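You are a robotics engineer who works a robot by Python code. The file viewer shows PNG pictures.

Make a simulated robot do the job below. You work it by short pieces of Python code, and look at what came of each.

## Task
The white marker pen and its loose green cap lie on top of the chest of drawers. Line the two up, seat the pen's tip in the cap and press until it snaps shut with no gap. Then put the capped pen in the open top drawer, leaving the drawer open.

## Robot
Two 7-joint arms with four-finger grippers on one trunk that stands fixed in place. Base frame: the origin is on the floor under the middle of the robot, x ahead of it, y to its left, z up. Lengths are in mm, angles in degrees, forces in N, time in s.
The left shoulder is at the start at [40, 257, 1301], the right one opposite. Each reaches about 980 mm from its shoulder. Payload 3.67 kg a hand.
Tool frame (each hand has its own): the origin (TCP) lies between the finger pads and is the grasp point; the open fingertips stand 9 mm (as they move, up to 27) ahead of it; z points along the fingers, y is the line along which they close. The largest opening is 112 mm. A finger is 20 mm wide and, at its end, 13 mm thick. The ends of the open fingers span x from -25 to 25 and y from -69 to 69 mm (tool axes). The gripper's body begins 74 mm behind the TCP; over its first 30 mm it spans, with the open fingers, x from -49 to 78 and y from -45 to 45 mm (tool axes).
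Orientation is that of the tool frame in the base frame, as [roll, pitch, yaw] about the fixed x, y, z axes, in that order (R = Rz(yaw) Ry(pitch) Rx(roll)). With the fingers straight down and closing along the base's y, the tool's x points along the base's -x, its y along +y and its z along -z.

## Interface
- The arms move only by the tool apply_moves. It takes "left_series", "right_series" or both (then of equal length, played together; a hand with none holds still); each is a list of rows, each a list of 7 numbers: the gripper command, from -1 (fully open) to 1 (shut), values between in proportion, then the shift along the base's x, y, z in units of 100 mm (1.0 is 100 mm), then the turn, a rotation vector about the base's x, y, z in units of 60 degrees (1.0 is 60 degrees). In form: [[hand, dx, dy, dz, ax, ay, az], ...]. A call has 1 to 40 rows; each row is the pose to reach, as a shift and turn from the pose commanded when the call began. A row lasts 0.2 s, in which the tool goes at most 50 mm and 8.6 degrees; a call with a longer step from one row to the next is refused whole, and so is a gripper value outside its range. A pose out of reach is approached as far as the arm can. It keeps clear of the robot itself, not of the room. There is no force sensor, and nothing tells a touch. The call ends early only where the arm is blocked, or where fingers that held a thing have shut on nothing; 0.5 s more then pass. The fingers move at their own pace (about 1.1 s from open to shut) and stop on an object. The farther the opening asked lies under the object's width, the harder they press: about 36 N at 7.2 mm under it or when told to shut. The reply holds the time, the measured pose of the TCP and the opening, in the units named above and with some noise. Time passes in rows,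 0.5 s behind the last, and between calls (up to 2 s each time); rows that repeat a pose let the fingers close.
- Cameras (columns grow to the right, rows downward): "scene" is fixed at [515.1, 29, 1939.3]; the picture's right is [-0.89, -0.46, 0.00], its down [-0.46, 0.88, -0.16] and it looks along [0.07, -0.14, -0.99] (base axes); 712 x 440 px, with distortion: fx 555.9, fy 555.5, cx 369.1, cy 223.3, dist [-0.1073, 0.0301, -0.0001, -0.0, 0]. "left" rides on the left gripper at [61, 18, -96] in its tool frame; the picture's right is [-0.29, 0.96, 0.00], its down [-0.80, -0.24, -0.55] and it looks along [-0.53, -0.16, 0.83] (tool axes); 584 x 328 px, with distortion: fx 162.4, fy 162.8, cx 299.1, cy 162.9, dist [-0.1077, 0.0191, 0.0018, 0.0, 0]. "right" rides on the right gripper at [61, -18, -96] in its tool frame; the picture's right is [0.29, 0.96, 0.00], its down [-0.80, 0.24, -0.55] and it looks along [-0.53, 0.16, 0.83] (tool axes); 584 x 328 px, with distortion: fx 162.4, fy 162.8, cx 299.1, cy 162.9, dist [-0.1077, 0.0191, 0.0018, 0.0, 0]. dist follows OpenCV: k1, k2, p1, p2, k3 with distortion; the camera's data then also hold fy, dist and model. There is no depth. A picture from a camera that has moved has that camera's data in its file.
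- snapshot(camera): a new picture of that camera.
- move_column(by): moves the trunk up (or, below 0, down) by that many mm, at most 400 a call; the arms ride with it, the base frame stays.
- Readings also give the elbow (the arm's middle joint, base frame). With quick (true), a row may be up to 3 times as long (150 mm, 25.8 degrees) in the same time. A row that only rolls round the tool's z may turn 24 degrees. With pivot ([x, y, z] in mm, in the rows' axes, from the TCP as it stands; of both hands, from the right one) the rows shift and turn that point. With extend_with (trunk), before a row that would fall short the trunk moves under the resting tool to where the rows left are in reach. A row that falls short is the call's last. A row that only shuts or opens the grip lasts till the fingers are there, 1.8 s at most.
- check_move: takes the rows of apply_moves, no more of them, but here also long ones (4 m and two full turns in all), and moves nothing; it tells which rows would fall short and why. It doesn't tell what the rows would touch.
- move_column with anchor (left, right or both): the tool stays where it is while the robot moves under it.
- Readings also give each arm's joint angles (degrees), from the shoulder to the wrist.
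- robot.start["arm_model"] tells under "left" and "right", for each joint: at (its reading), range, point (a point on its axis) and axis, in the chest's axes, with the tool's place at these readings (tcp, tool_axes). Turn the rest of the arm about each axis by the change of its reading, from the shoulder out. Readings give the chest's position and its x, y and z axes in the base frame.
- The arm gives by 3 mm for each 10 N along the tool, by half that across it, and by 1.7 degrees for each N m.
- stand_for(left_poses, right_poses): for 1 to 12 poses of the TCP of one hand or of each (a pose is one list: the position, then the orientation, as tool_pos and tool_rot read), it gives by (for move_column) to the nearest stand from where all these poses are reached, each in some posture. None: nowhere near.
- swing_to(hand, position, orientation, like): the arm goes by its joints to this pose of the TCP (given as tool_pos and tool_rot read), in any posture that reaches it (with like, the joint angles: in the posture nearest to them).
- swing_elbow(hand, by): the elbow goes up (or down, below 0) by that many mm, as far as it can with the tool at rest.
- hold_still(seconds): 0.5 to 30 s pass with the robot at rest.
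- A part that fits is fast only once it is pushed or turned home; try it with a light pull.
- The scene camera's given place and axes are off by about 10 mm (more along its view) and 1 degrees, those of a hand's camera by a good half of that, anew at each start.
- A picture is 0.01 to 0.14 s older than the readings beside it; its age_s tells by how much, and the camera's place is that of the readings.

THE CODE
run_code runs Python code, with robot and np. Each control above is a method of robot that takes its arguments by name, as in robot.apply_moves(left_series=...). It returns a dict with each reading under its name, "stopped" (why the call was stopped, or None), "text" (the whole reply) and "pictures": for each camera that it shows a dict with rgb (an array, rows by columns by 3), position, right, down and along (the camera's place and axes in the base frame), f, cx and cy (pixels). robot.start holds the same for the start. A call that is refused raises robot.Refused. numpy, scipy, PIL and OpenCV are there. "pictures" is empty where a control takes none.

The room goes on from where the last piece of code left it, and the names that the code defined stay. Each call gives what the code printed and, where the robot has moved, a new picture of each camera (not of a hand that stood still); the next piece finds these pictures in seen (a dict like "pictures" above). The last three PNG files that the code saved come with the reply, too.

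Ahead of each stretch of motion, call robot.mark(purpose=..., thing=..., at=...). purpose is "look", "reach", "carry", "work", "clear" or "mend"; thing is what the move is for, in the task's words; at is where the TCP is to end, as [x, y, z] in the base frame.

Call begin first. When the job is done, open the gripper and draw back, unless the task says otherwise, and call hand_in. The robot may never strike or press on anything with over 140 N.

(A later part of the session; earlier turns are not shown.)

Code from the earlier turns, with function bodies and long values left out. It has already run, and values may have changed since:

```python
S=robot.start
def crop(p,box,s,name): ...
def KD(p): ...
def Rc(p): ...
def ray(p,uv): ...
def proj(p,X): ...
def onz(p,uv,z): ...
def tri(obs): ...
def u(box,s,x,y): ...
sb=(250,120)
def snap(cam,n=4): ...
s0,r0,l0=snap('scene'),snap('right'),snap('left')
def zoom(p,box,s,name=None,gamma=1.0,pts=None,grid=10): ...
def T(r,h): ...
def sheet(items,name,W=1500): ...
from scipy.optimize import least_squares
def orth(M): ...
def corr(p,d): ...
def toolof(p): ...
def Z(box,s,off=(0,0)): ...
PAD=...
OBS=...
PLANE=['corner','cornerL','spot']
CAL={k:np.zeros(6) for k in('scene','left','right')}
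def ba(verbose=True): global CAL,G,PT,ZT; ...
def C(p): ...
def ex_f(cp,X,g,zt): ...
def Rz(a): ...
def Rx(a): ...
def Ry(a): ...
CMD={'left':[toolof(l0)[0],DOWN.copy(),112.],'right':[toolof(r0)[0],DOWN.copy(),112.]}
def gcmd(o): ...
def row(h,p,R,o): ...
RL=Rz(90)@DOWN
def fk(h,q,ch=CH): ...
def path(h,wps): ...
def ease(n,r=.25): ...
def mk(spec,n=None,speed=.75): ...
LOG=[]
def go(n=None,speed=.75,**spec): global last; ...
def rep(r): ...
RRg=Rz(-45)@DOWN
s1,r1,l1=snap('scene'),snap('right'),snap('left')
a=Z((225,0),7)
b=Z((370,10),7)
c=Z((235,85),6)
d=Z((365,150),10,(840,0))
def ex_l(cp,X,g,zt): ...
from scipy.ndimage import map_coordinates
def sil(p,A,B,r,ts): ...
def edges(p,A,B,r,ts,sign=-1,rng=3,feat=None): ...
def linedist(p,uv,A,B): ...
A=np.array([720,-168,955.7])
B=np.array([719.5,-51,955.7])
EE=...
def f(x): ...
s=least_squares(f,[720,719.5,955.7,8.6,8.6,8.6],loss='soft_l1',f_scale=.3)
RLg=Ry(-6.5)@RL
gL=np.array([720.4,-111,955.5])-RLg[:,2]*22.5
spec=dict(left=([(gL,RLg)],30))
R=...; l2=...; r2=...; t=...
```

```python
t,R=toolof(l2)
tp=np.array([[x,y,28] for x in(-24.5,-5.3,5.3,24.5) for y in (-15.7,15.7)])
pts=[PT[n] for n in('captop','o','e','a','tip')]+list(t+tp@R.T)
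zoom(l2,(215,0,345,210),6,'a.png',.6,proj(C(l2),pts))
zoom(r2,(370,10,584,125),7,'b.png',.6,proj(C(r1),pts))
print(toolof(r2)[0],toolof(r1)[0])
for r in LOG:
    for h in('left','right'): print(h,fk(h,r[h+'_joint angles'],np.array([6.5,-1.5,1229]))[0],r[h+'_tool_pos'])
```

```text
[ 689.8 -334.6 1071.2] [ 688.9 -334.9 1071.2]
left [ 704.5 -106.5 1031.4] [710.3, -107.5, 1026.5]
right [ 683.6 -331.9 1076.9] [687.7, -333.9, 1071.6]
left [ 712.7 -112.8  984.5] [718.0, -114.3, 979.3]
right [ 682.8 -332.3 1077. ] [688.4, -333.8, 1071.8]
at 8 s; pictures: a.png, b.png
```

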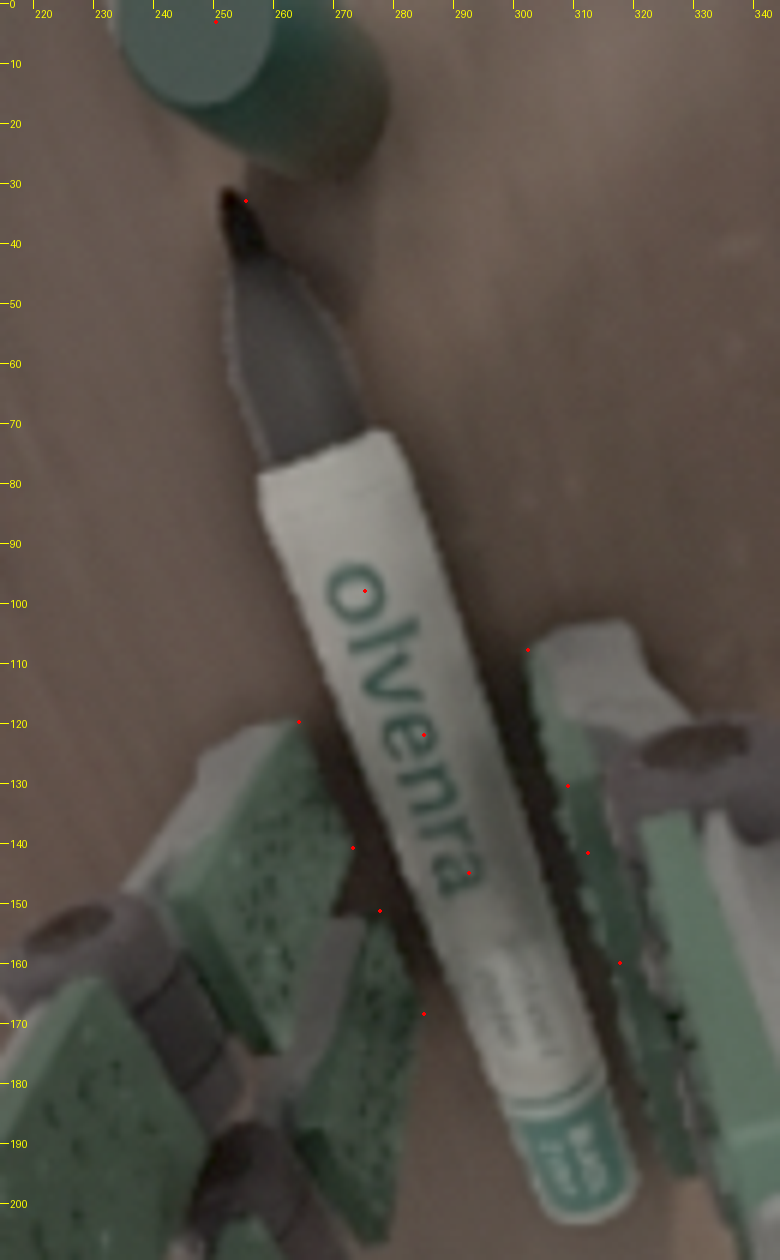

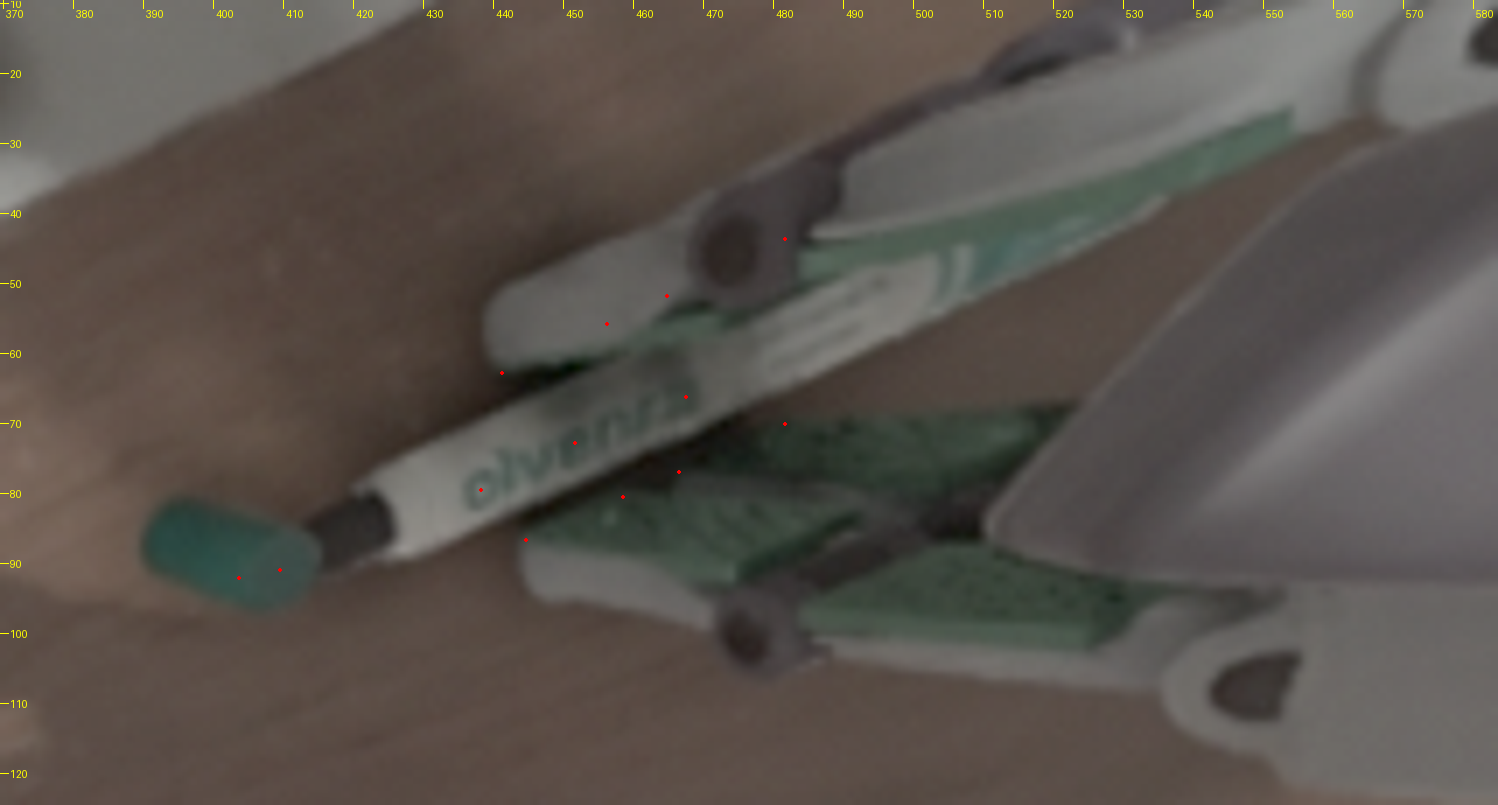

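```python
def addread(p,r):
    p['reads']=[toolof(p)[0],np.array(r[p['cam']+'_tool_pos'])]
addread(r0,S);addread(l0,S);addread(r1,LOG[0]);addread(l1,LOG[0]);addread(l2,LOG[1])
r1['reads']+=[toolof(r2)[0],np.array(LOG[1]['right_tool_pos'])]
PICS=[r0,l0,r1,l1,l2]
a=Z((215,0),6);b=Z((370,10),7)
OBS['o']+=[(l2,a(355,592))];OBS['a']+=[(l2,a(459,872))];OBS['e']+=[(l2,a(413,735))];OBS['tip']+=[(l2,a(227,187))]
OBS['Lg1']=[(l2,a(302,718)),(r1,b(520,537))];OBS['Lg3']=[(l2,a(524,648)),(r1,b(499,371))]
G0=np.array([24.5,5.5,9,-36,56,58,27.3])
def mkex(p,names,half):
    def e(cp,X,g,zt,tl):
        t,R=tl(p);o=[]
        for n,(i,ys) in names.items():
            A=R.T@(X[n]-t);o+=list(A-[np.sign(i)*(g[0] if abs(i)==2 else g[1]),ys*(half+g[4]-56),g[6]])
        return np.array(o)/.4
    return e
def ex_f(cp,X,g,zt,tl):
    t,R=tl(r0); e1=proj(cp(s0),t+R@[0,68,6])[0]-u((450,60),8,237.5,550)
    t,R=tl(l0); e2=proj(cp(s0),t+R@[8.8,-68,6])[0]-u((150,320),8,1271-720,300)
    return np.r_[e1,e2]/1.
EXTRA=[ex_f,mkex(l1,{'Lf1':(2,-1),'Lf2':(-1,-1),'Lf3':(2,1)},20.3),mkex(l2,{'Lg1':(2,-1),'Lg3':(2,1)},15.15)]
def ba(verbose=True):
    global CAL,PT,G,ZT
    names=list(OBS);NP=len(PICS)
    X0=[tri([(corr(p,CAL[p['cam']]),uv) for p,uv in OBS[n]])[0] for n in names]
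    x0=np.r_[CAL['scene'],CAL['left'],CAL['right'],G0,947,np.zeros(3*NP),np.ravel(X0)]
    TL={id(p):toolof(p) for p in PICS}
    def f(x,show=False):
        Cc={'scene':x[:6],'left':x[6:12],'right':x[12:18]};g=x[18:25];zt=x[25]
        D={id(p):d for p,d in zip(PICS,x[26:26+3*NP].reshape(-1,3))};X=dict(zip(names,x[26+3*NP:].reshape(-1,3)))
        cache={}
        def cp(p):
            if id(p) not in cache:
                q=corr(p,Cc[p['cam']]);q['position']=q['position']+D.get(id(p),0);cache[id(p)]=q
            return cache[id(p)]
        def tl(p): return TL[id(p)][0]+D[id(p)],TL[id(p)][1]
        r=[Cc['scene']/[8,8,14,.8,.8,.8],Cc['left']/[4,4,6,.5,.5,.5],Cc['right']/[4,4,6,.5,.5,.5],(g-G0)/[.7,.7,.4,10,.6,2.,.4]]
        for p in PICS: r+=[(tl(p)[0]-q)/.8 for q in p['reads']]
        for p,i,ys,tb,uv in PAD:
            t,R=tl(p); q=np.array([np.sign(i)*(g[0] if abs(i)==2 else g[1]),ys*g[4+tb],g[2+tb]])
            r.append((proj(cp(p),t+R@q)[0]-uv)/.5)
        for n in names:
            es=[proj(cp(p),X[n])[0]-uv for p,uv in OBS[n]]
            r+= [e/(2 if n=='fanknob' else .5) for e in es]
            if show: print('\n',n,X[n],np.ravel(es),end='')
        r.append([(X[n][2]-zt)/.5 for n in PLANE])
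        for e in EXTRA:
            v=e(cp,X,g,zt,tl); r.append(v)
            if show: print('\n extra',np.array(v),end='')
        return np.concatenate(r)
    s=least_squares(f,x0,loss='soft_l1',f_scale=2)
    x=s.x;CAL={'scene':x[:6],'left':x[6:12],'right':x[12:18]};G=x[18:25];ZT=x[25];PT=dict(zip(names,x[26+3*NP:].reshape(-1,3)))
    for p,d in zip(PICS,x[26:26+3*NP].reshape(-1,3)): p['d']=d
    if verbose: f(x,True)
    print('\n',{k:np.round(v,2).tolist() for k,v in CAL.items()},G,ZT,[toolof(p)[0]+p['d'] for p in PICS])
def C(p):
    q=corr(p,CAL[p['cam']]);q['position']=q['position']+p.get('d',0);return q
ba()
A=np.array([720,-168,955.7]);B=np.array([719.5,-51,955.7])
EE=[(C(p),edges(C(p),A,B,8.6,ts)) for p,ts in((l1,np.linspace(.05,.72,15)),(r1,np.linspace(.05,.5,12)),(s0,np.linspace(.05,.72,12)),(l2,np.linspace(.05,.72,15)))]
def f(x): return [(linedist(p,e,np.array([x[0],-168,x[2]]),np.array([x[1],-51,x[2]]))-x[3+i]) for i,(p,E) in enumerate(EE) for e in E]
s=least_squares(f,[720,719.5,955.7,8.6,8.6,8.6,8.6],loss='soft_l1',f_scale=.3);print(s.x,np.std(s.fun))
```

```text
b1 [575.3 143.1 790.4] [-0.3  0.2 -0.2  0.4  0.4 -0.3  0.1 -0.3]
 b2 [576.  217.7 786.8] [-0.1 -0.3  0.1 -0.1  0.5 -0.1 -0.1 -0.1]
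 b3 [576.3 291.4 785.6] [-0.  -0.1  0.   0.   0.1 -0.1]
 captop [ 709.7 -200.5  982.3] [ 0.2 -0.1  0.1  0.1 -0.1  0.1  0.1  0.1 -0.1  0.1]
 corner [ 645.7 -369.3  947.4] [-0.3 -0.1 -0.2  2.2 -0.5 -0.1 -0.1 -0.4]
 cornerL [646.8 428.2 947.9] [-0.3 -0.8  0.2  0.1]
 spot [ 715.4 -267.2  947.9] [ 0.2  0.3 -0.2 -0.5  0.3 -0.1  0.1  0.3]
 tape [ 603.5 -210.1  792.1] [ 0.2 -0.1 -0.2  1.2  0.2 -0.8]
 dfront [ 457.8 -358.   921. ] [ 0.   0.  -0.   0.1]
 fanknob [751.9 230.1 992.5] [ 0.4 -0.1  0.4  0.3]
 o [ 719.5 -153.8  965. ] [-0.2  0.3  0.   0.1  0.2  0.1 -0.  -0.3]
 a [ 719.7 -117.3  964.9] [-0.   0.4 -0.1 -0.5  0.1  0.5  0.2  0.2]
 e [ 719.1 -136.2  964.6] [-0.1  0.1  0.   0.1  0.1 -0.1]
 tip [ 718.5 -193.1  960.8] [ 0.3 -0.4 -0.2 -0.2  0.2  0.2]
 Lf1 [ 734.8 -132.  1002.3] [ 0.1 -0.  -0.1 -0.2]
 Lf2 [ 734.9 -102.3 1002.5] [ 0.7 -0.1 -0.1  0.3]
 Lf3 [ 693.6 -132.2  996.5] [ 0.1  0.1  0.2 -0. ]
 Lg1 [ 736.3 -138.9  954. ] [-0.6  0.2  0.2 -0.5]
 Lg3 [ 705.8 -138.8  950.9] [ 0.2  0.1 -0.  -0.2]
 extra [-0.2 -1.3 -0.   0.2]
 extra [-0.  -0.4 -0.1 -0.2 -0.6 -0.6  0.7 -0.1  0.4]
 extra [ 0.5  0.6  0.5  0.4 -0.6  0.1]
 {'scene': [1.67, -1.31, 3.86, -0.55, 1.11, 0.19], 'left': [4.95, 2.77, 2.55, -0.13, 0.1, 0.56], 'right': [0.07, -4.68, -8.14, -0.33, 0.29, 0.07]} [ 24.4   5.3   8.9 -36.1  56.4  57.9  27.4] 947.7654206488446 [array([ 479.4, -338. , 1208.1]), array([ 660.9,  239.9, 1181.3]), array([ 688.8, -334.2, 1071.6]), array([ 710.5, -107.6, 1026.6]), array([ 718.1, -114.3,  979.8])]
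[720.5 720.8 955.    8.9   9.    8.4   8.9] 0.20302568858600573
at 8 s; pictures: none, as the robot has not moved
```

```python
robot.mark(purpose='reach',thing='white marker pen',at=[718,-114,977.3])
last=robot.apply_moves(left_series=[[gcmd(30),0,0,-.015,0,0,0],[gcmd(30),0,0,-.025,0,0,0],[1,0,0,-.025,0,0,0]]);LOG.append(last)
CMD['left'][0]=CMD['left'][0]+[0,0,-2.5];CMD['left'][2]=0;rep(last)
l3=snap('left',2);r3=snap('right',2);addread(l3,last);print(l3['reads'])
zoom(l3,(215,0,345,210),5,'a.png',.6)
zoom(r3,(370,10,584,125),7,'b.png',.6)
```

```text
stopped: None clock 8.7 chest [6.4, -2.0, 1228.6]
left [ 717.4 -115.   979. ] err [-0.5 -4.   3.6] rot err [ 0.1  0.3 -0.2] gap 16.4 [82.1, -16.6, -69.7, 26.4, 62.2, -88.0, 130.7] [366.6, 127.0, 1197.3]
right [ 688.5 -333.8 1071.6] err [-0.4  1.1  0.4] rot err [-0.1  0.1 -0.1] gap 43.5 [83.9, 42.7, -70.0, 70.6, -100.0, 103.3, -109.0] [317.7, -471.1, 1211.6]
[array([ 717.7, -115.3,  978.7]), array([ 717.4, -115. ,  979. ])]
at 9 s; pictures: scene, left, a.png, b.png
```

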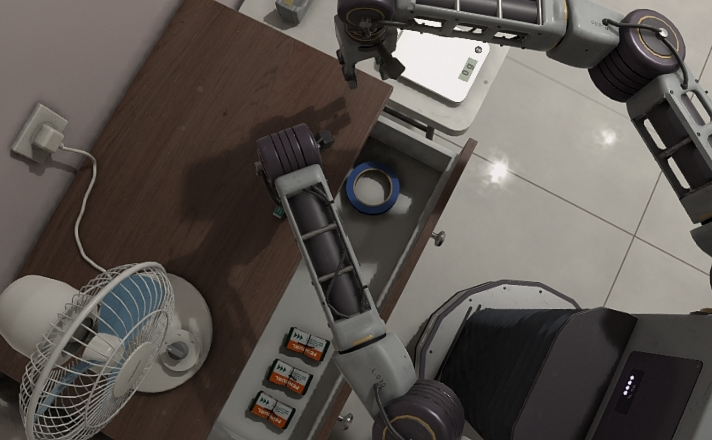

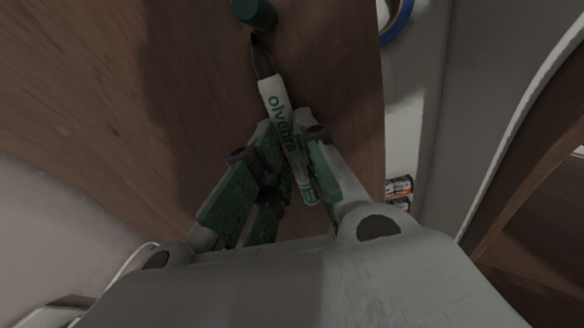

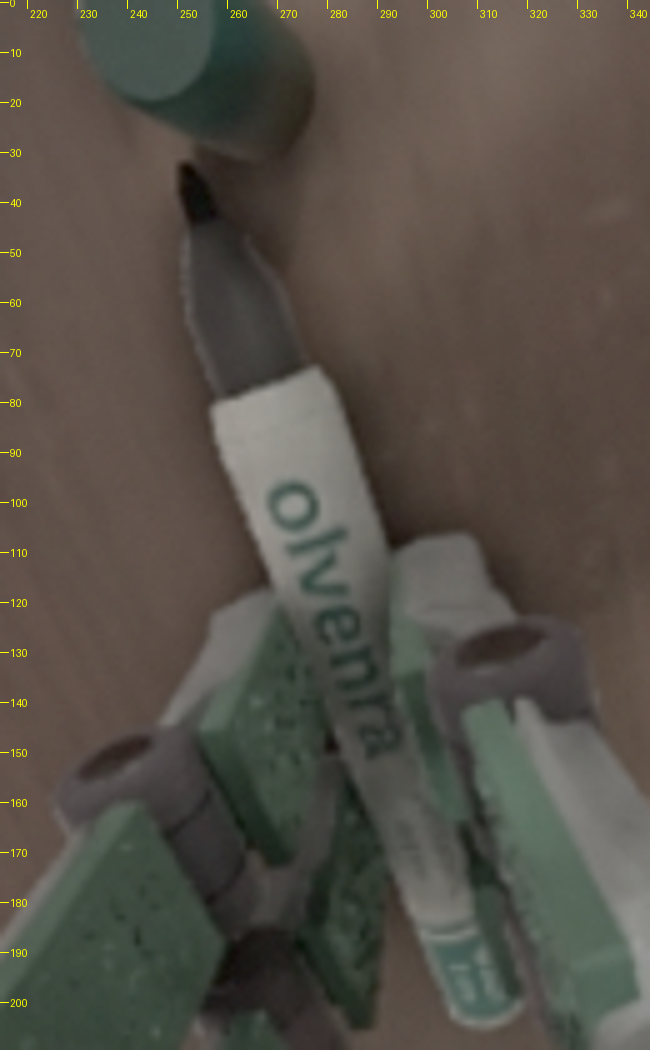

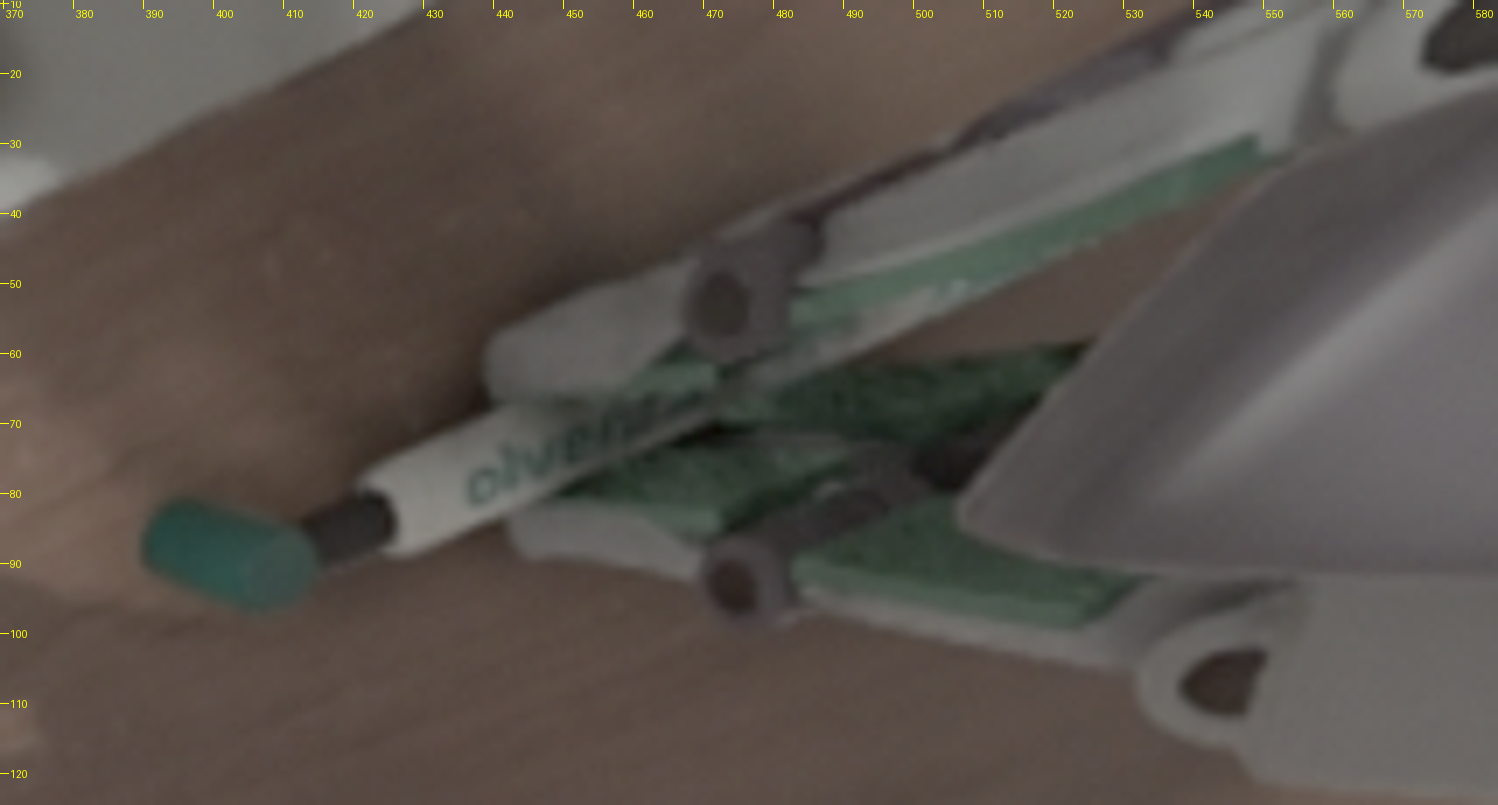

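```python
CMD['left'][0]=CMD['left'][0]+[0,-2,2];CMD['right'][0]=np.array([688.8,-334.2,1071.5])
spec=dict(left=([([717,-100,1008],RLg),([690,5,1070],RLg)],0),right=([([709.7,-200.5,1030],RRg)],36))
t=robot.check_move(**mk(spec,n=8))['text'];print(t)
if 'short' not in t:
    robot.mark(purpose='reach',thing='green cap',at=[709.7,-200.5,1030])
    go(n=8,**spec)
    l4=snap('left',3);r4=snap('right',3);addread(l4,last);addread(r4,last);print(l4['reads'],r4['reads'])
    t,R=toolof(r4);tp=np.array([[x,y,27.4] for x in(-24.5,-5.3,5.3,24.5) for y in (-18.4,18.4)])
    zoom(r4,(240,70,370,210),7,'a.png',.6,proj(C(r4),[PT['captop'],PT['captop']-[0,0,35],PT['spot']]+list(t+tp@R.T)))
```

```text
every row is in reach
stopped: None clock 11.5 chest [7.6, -0.6, 1228.5]
left [ 690.3    5.  1067.5] err [ 0.3  0.  -2.5] rot err [ 0.4 -0.  -0.2] gap 16.4 [82.8, 10.2, -68.4, 64.9, 68.9, -100.8, 140.0] [387.6, 292.6, 1196.5]
right [ 709.6 -200.  1030.2] err [-0.1  0.5  0.2] rot err [-0.1  0.2 -0.1] gap 35.6 [82.4, 28.9, -72.6, 66.0, -102.0, 99.6, -99.9] [360.0, -399.7, 1197.6]
[array([ 691. ,    5.6, 1068.2]), array([ 690.3,    5. , 1067.5])] [array([ 710.2, -201.2, 1029.5]), array([ 709.6, -200. , 1030.2])]
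at 12 s; pictures: scene, right, left, a.png
```

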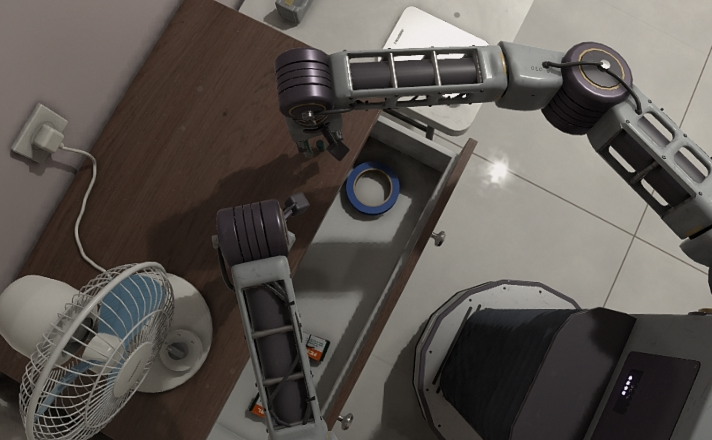

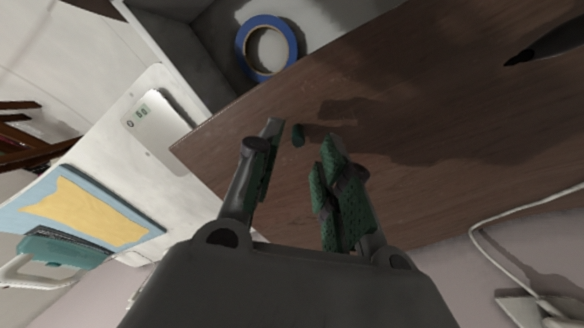

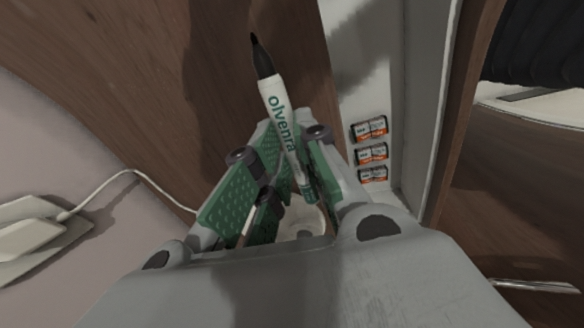

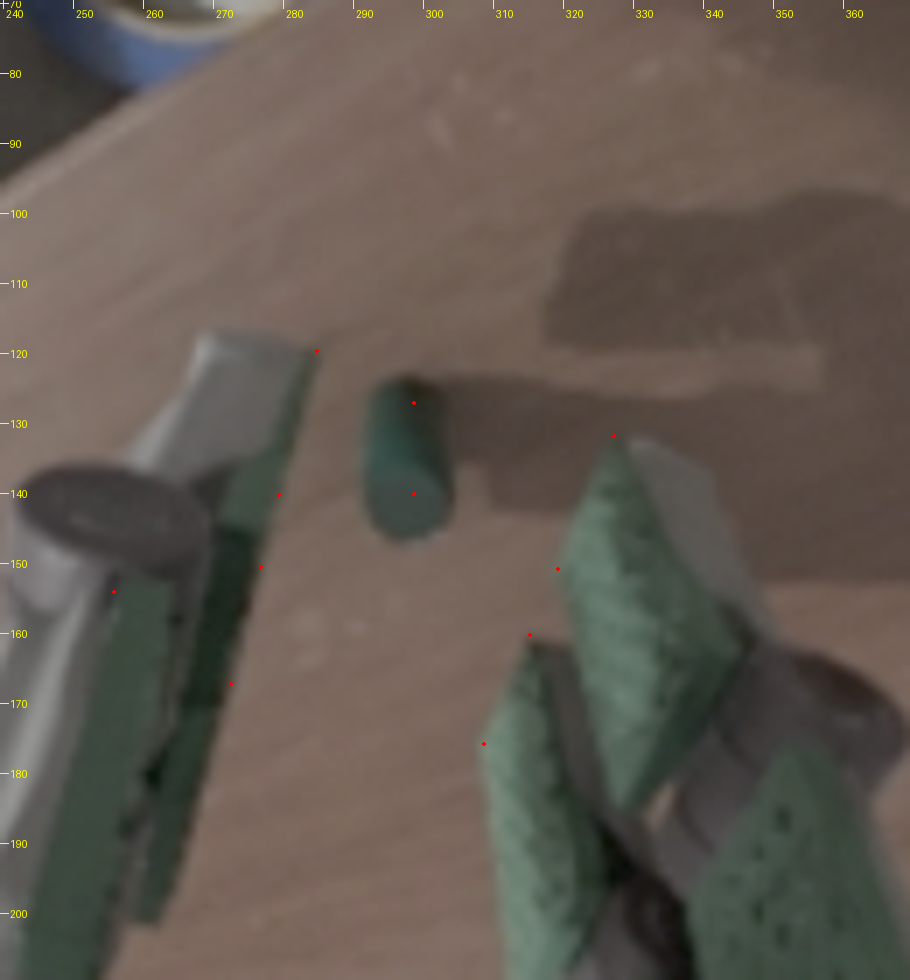

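```python
a=Z((240,70),7)
r4['d']=np.mean(r4['reads']+[CMD['right'][0]],0)-toolof(r4)[0]
ct=onz(C(r4),a(409,499),982.3);print(ct)
cap=(ct+PT['captop'])/2
gR=np.array([cap[0],cap[1],984.5])-RRg[:,0]*14.8;print(gR)
robot.mark(purpose='reach',thing='green cap',at=gR.tolist())
rows=mk(dict(right=([(gR+[-1,1,24],RRg),(gR,RRg)],32)),n=5)['right_series']
rows+=[[1]+rows[-1][1:]]
last=robot.apply_moves(right_series=rows);LOG.append(last);CMD['right']=[gR,RRg,0];rep(last)
r5=snap('right',3);addread(r5,last);print(r5['reads'])
t,R=toolof(r5)
zoom(r5,(260,90,360,200),8,'a.png',.55,proj(C(r5),[t+R@[14.8,0,2.2],t+R@[14.8,0,37.2]]))
```

```text
[ 709.9 -200.8  982.3]
[ 720.3 -211.1  984.5]
stopped: None clock 13.9 chest [7.6, -0.5, 1228.5]
left [ 690.3    5.3 1067.6] err [ 0.3  0.3 -2.4] rot err [ 0.4 -0.  -0.2] gap 16.4 [82.8, 10.2, -68.4, 65.0, 68.9, -100.8, 140.0] [387.6, 292.6, 1196.5]
right [ 721.2 -210.8  984. ] err [ 0.9  0.3 -0.5] rot err [ 0.4 -0.1 -0.1] gap 16.2 [79.6, 28.6, -73.8, 62.9, -103.3, 95.2, -102.5] [358.7, -394.9, 1178.5]
[array([ 719.6, -210.2,  983. ]), array([ 721.2, -210.8,  984. ])]
at 14 s; pictures: scene, right, a.png
```

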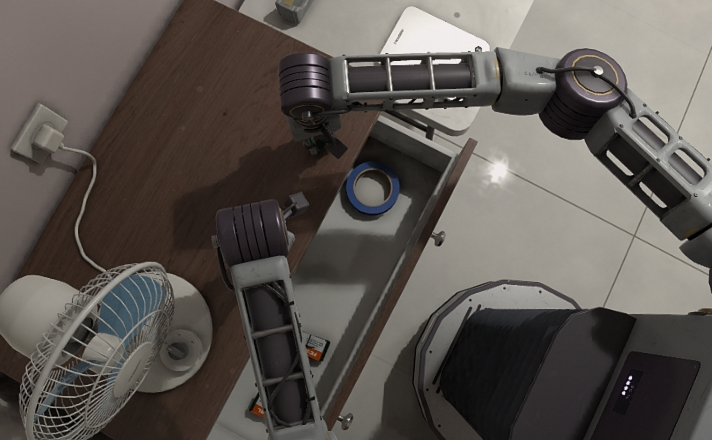

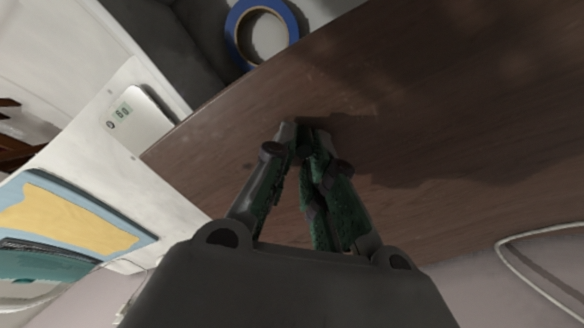

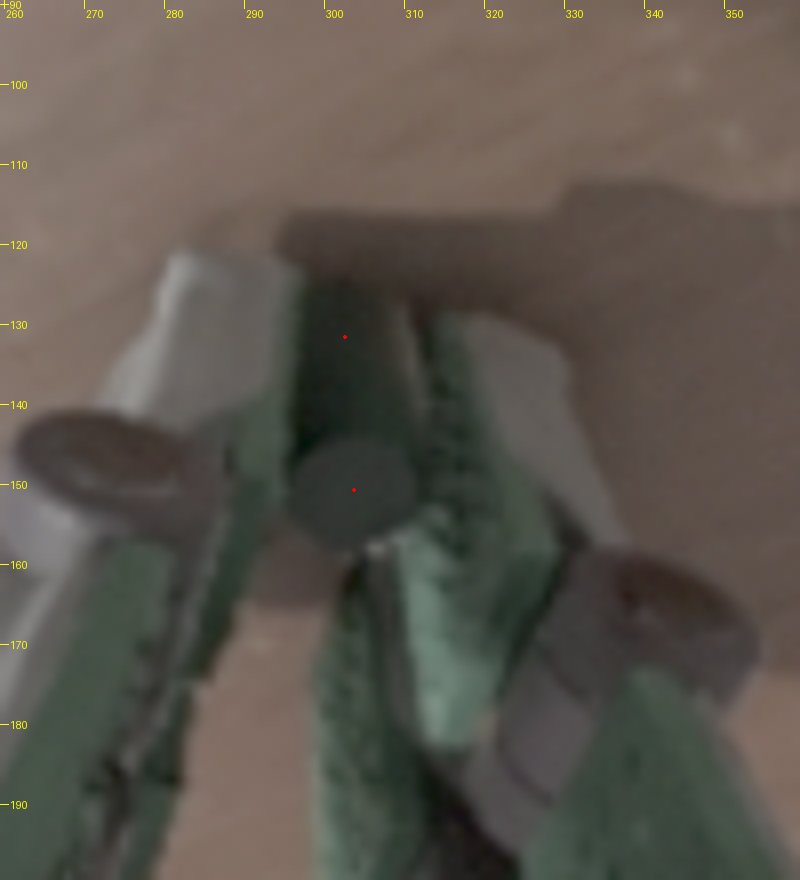

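```python
def ring(c,ax,r,n=24):
    ax=np.array(ax,float);ax/=np.linalg.norm(ax);e=np.cross(ax,[.3,.5,.8]);e/=np.linalg.norm(e);f=np.cross(ax,e)
    return [np.array(c)+r*(np.cos(a)*e+np.sin(a)*f) for a in np.linspace(0,2*np.pi,n,endpoint=False)]
def enh(p,box,s,pts=None,lo=1,hi=97):
    q=dict(p);x=p['rgb'].astype(float);c=x[box[1]:box[3],box[0]:box[2]];l,h=np.percentile(c,[lo,hi]);l*=.7
    q['rgb']=np.clip((x-l)/(h-l)*255,0,255).astype(np.uint8);return zoom(q,box,s,None,.7,pts)
M=ring(cap,[0,0,1],6.3)+ring(cap-[0,0,35],[0,0,1],7.8)
tp=np.array([[x,y,z] for x in(-24.5,-5.3,5.3,24.5) for y,z in ((-8.5,27.4),(8.5,27.4),(-10,-17.6),(10,-17.6))])
r5=dict(snap('right',8),reads=r5['reads']);r5['d']=np.mean(r5['reads'],0)-r5['reads'][0]
sheet([enh(l1,(240,0,290,40),10,proj(C(l1),M)),enh(l2,(228,0,288,40),8,proj(C(l2),M)),enh(r1,(380,70,425,105),11,proj(C(r1),M)),enh(r4,(280,115,315,155),14,proj(C(r4),M)),enh(r5,(275,115,340,190),9,proj(C(r5),M+list(t+r5['d']+tp@R.T))),enh(s0,(310,135,330,157),16,proj(C(s0),M))],'a.png')
```

```text
at 14 s; pictures: a.png
```

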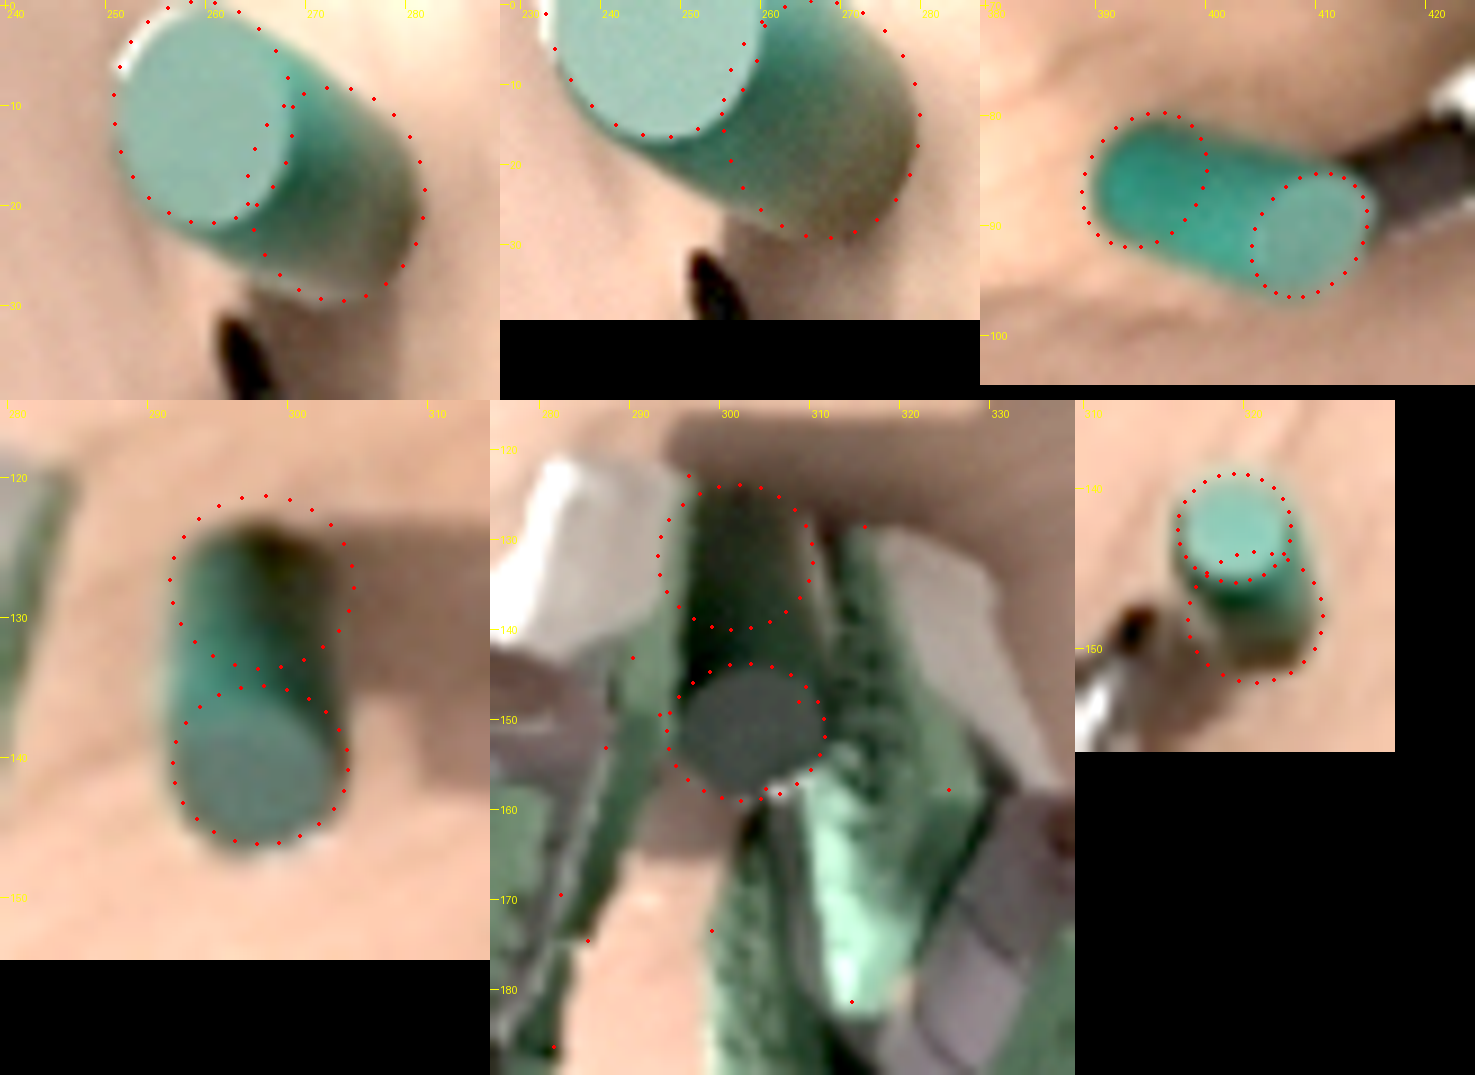

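```python
RRm=Rx(90)@RRg
t3,R3=toolof(l3);t3=np.mean(l3['reads'],0)
penTip=R3.T@(np.array([720.4,-194,955.6])-t3);penSh=R3.T@(np.array([720.4,-167.5,955.6])-t3);print(penTip,penSh)
capM=np.array([14.6,0,36.7])
pL=np.array([685,-25,1090.]);tipW=pL+RLg@penTip
pR=tipW+[0,-10,-1.5]-RRm@capM;print(tipW,pR)
spec=dict(left=([(pL,RLg)],0),right=([(gR+[-1,1,28],Rx(8)@RRg),([706,-200,1048],Rx(55)@RRg),(pR,RRm)],0))
t=robot.check_move(**mk(spec))['text'];print(t)
if 'short' not in t:
    robot.mark(purpose='carry',thing='green cap',at=pR.tolist())
    go(**spec)
    l6=snap('left',6);r6=snap('right',6);s6=snap('scene');addread(l6,last);addread(r6,last);print(l6['reads'],r6['reads'])
```

```text
[78.9 -0.8 23.4] [52.4 -0.6 23.4]
[ 688.4 -103.9 1066.9] [ 698.8 -150.6 1055. ]
every row is in reach
stopped: None clock 18.0 chest [7.4, -1.0, 1228.5]
left [ 686.2  -23.9 1088.2] err [ 1.2  1.1 -1.8] rot err [ 0.4 -0.  -0.2] gap 16.2 [84.6, 6.0, -67.7, 61.8, 68.8, -102.2, 141.0] [393.0, 266.0, 1207.4]
right [ 697.8 -151.3 1054.8] err [-1.  -0.7 -0.2] rot err [ 0.1  0.2 -0. ] gap 16.2 [49.0, 30.1, -34.2, 60.0, -46.6, 80.2, -129.5] [295.2, -416.3, 1043.2]
[array([ 685. ,  -23.5, 1088.7]), array([ 686.2,  -23.9, 1088.2])] [array([ 698. , -151.8, 1053.6]), array([ 697.8, -151.3, 1054.8])]
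at 18 s; pictures: scene, right, left
```

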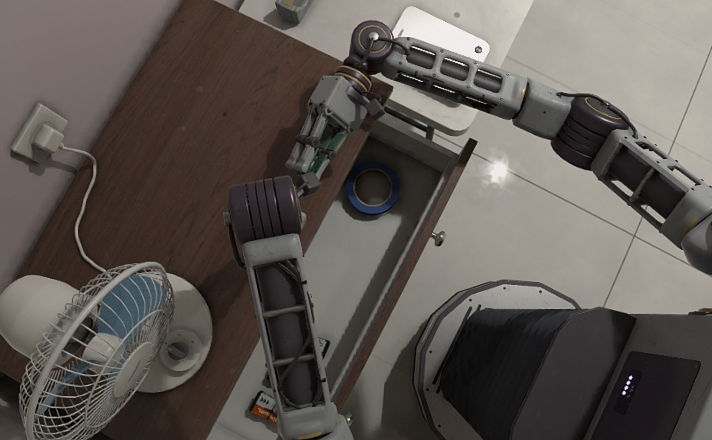

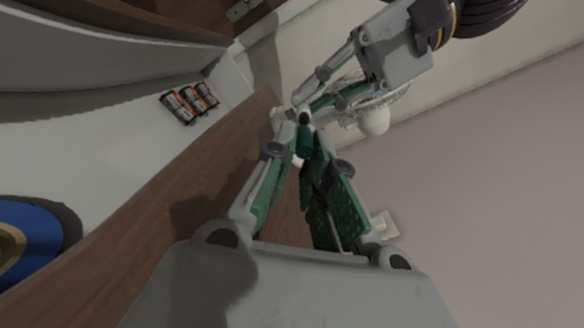

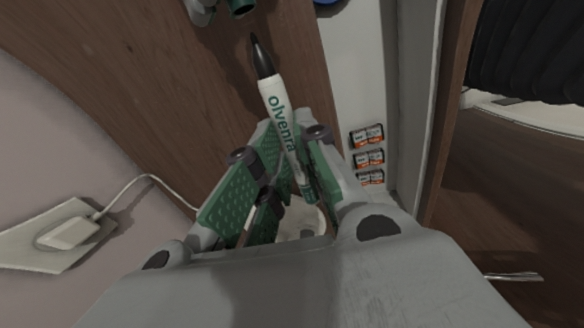

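```python
def pose(p):
    t,R=toolof(p);return t+p.get('d',0),R
for p in(l6,r6): p['d']=np.mean(p['reads'],0)-p['reads'][0]
def model(l,r):
    tl,Rl=pose(l);tr,Rr=pose(r)
    return [tl+Rl@penTip]+ring(tl+Rl@penSh,Rl[:,0],8.5)+ring(tr+Rr@capM,Rr[:,2],7.5)+ring(tr+Rr@(capM-[0,0,35]),Rr[:,2],6.2)
M=model(l6,r6)
print(sheet([enh(l6,(205,0,295,90),8,None),enh(l6,(205,0,295,90),8,proj(C(l6),M))],'a.png'))
print(sheet([enh(r6,(280,100,330,165),14,None),enh(r6,(280,100,330,165),14,proj(C(r6),M))],'b.png'))
print(sheet([enh(s6,(280,140,335,200),13,None),enh(s6,(280,140,335,200),13,proj(C(s6),M))],'c.png'))
```

```text
[(0, 0), (720, 0)]
[(0, 0), (700, 0)]
[(0, 0), (715, 0)]
at 18 s; pictures: a.png, b.png, c.png
```

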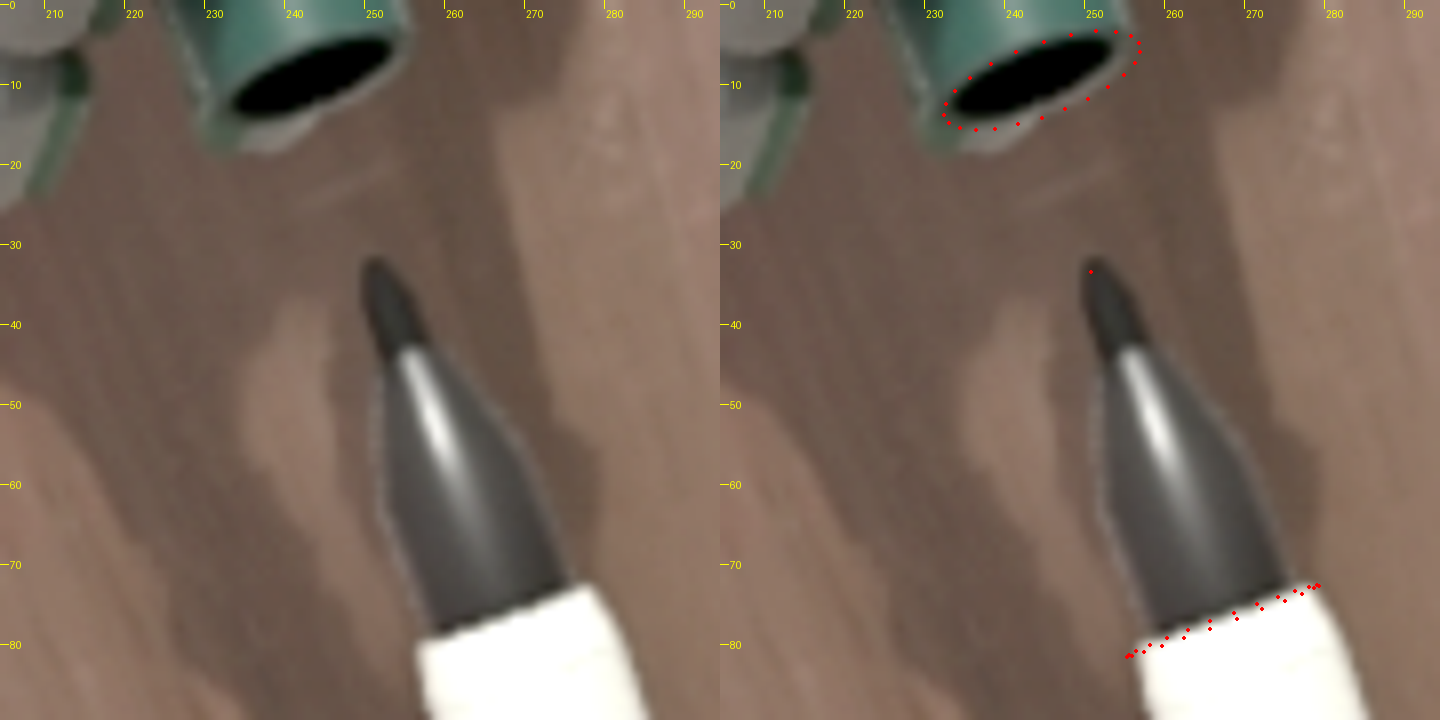

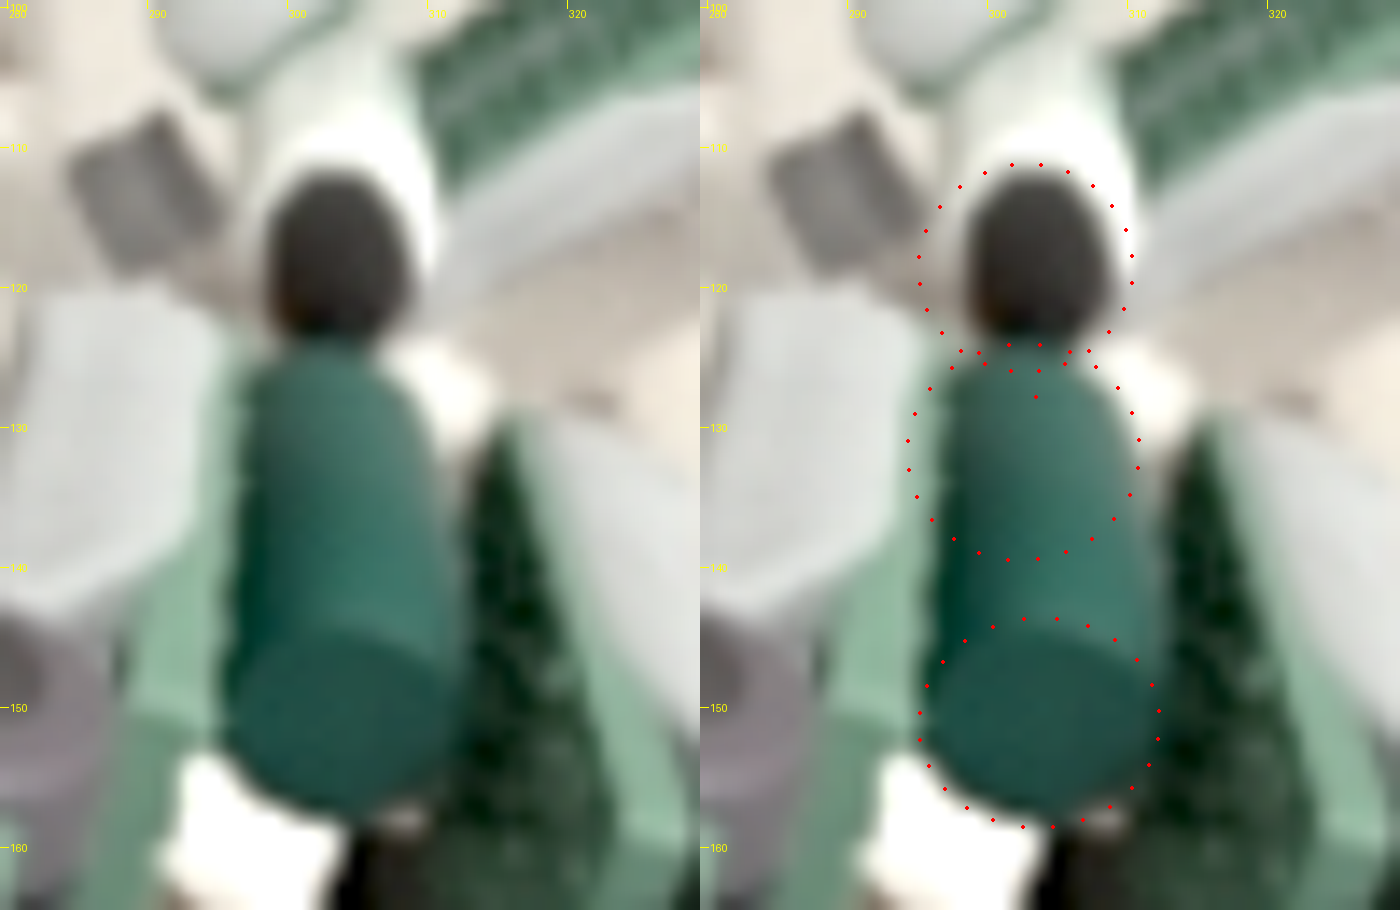

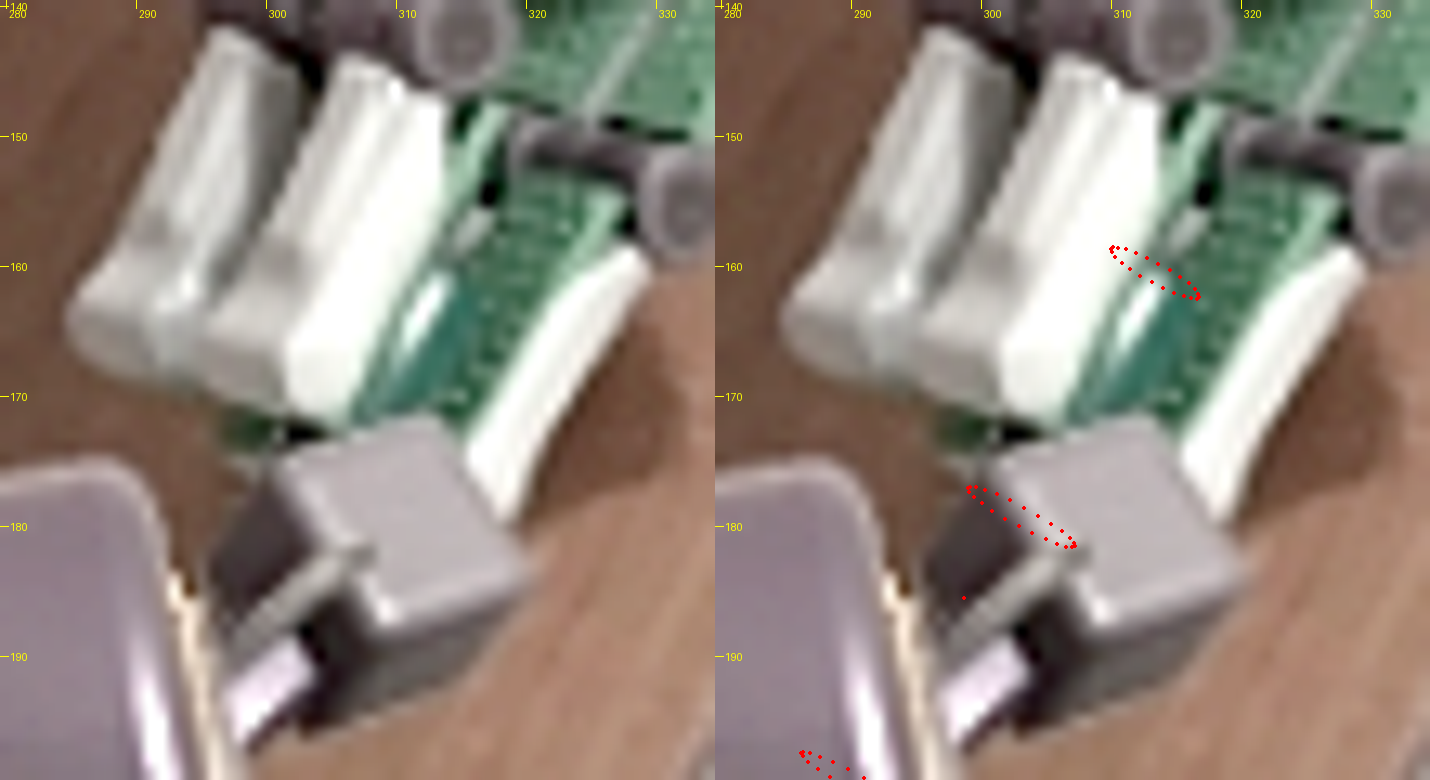

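```python
tl,Rl=pose(l6);tr,Rr=pose(r6)
print('tip',tl+Rl@penTip,'sh',tl+Rl@penSh,'mouth',tr+Rr@capM,np.degrees(Rl[:,0]),np.degrees(Rr[:,2]))
a=Z((205,0),8);b=Z((280,100),14)
def ony(p,uv,y):
    o,d=ray(p,uv);return o+d*(y-o[1])/d[1]
z=(tl+Rl@penTip)[2]
print([onz(C(l6),a(*q),z) for q in((312,78),(372,260),(462,470),(505,614))])
print('neck',ony(C(r6),b(342,262),-80),'sh',ony(C(r6),b(338,245),-76),'mouth',ony(C(r6),b(325,452),-114.8),'top',ony(C(r6),b(338,725),-149.8))
print(tri([(C(l6),a(312,78)),(C(r6),b(325,452))]),tri([(C(l6),a(505,614)),(C(r6),b(338,245))]))
```

```text
tip [ 689.  -102.5 1065.1] sh [ 688.9  -76.  1065.1] mouth [ 687.6 -114.9 1064.5] [ -0.1 -57.3  -0.2] [ 0.  57.3  0. ]
[array([ 688. , -115.2, 1065.1]), array([ 688.6, -103.2, 1065.1]), array([ 687.7,  -87.5, 1065.1]), array([ 688.5,  -76.3, 1065.1])]
neck [ 687.7  -80.  1067.1] sh [ 687.6  -76.  1066.9] mouth [ 687.5 -114.8 1064.7] top [ 687.6 -149.8 1064.5]
(array([ 687.8, -115.1, 1064.9]), [0.3, 0.3]) (array([ 687.7,  -76.4, 1067. ]), [0.2, 0.2])
at 18 s; pictures: none, as the robot has not moved
```

```python
p0=CMD['right'][0].copy()
robot.mark(purpose='work',thing='green cap',at=(p0+[.5,35,2]).tolist())
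go(n=8,right=([(p0+[.5,8,2],RRm),(p0+[.5,35,2],RRm)],0))
def look():
    l=snap('left',5);r=snap('right',5);addread(l,last);addread(r,last)
    for p in(l,r): p['d']=np.mean(p['reads'],0)-p['reads'][0]
    tl,Rl=pose(l);tr,Rr=pose(r)
    print('L',tl,'R',tr,'sh',tl+Rl@penSh,'mouth',tr+Rr@capM)
    sheet([enh(l,(205,10,315,160),7,None),enh(r,(280,100,330,170),14,None)],'a.png');return l,r
l7,r7=look()
```

```text
stopped: None clock 20.0 chest [7.3, -0.9, 1228.5]
left [ 684.9  -25.3 1086.9] err [-0.1 -0.3 -3.1] rot err [ 0.4 -0.1 -0.1] gap 16.2 [84.7, 5.8, -67.7, 61.5, 68.8, -102.2, 141.0] [389.5, 262.2, 1209.4]
right [ 698.3 -114.3 1058.3] err [-1.   1.3  1.3] rot err [-0.   0.2  0.1] gap 16.2 [49.1, 27.9, -35.2, 61.8, -47.8, 76.9, -128.4] [297.1, -403.0, 1037.7]
L [ 685.   -24.8 1087.7] R [ 698.7 -114.7 1057.2] sh [ 688.3  -77.1 1064.3] mouth [ 688.4  -78.1 1067.6]
at 20 s; pictures: scene, right, a.png
```

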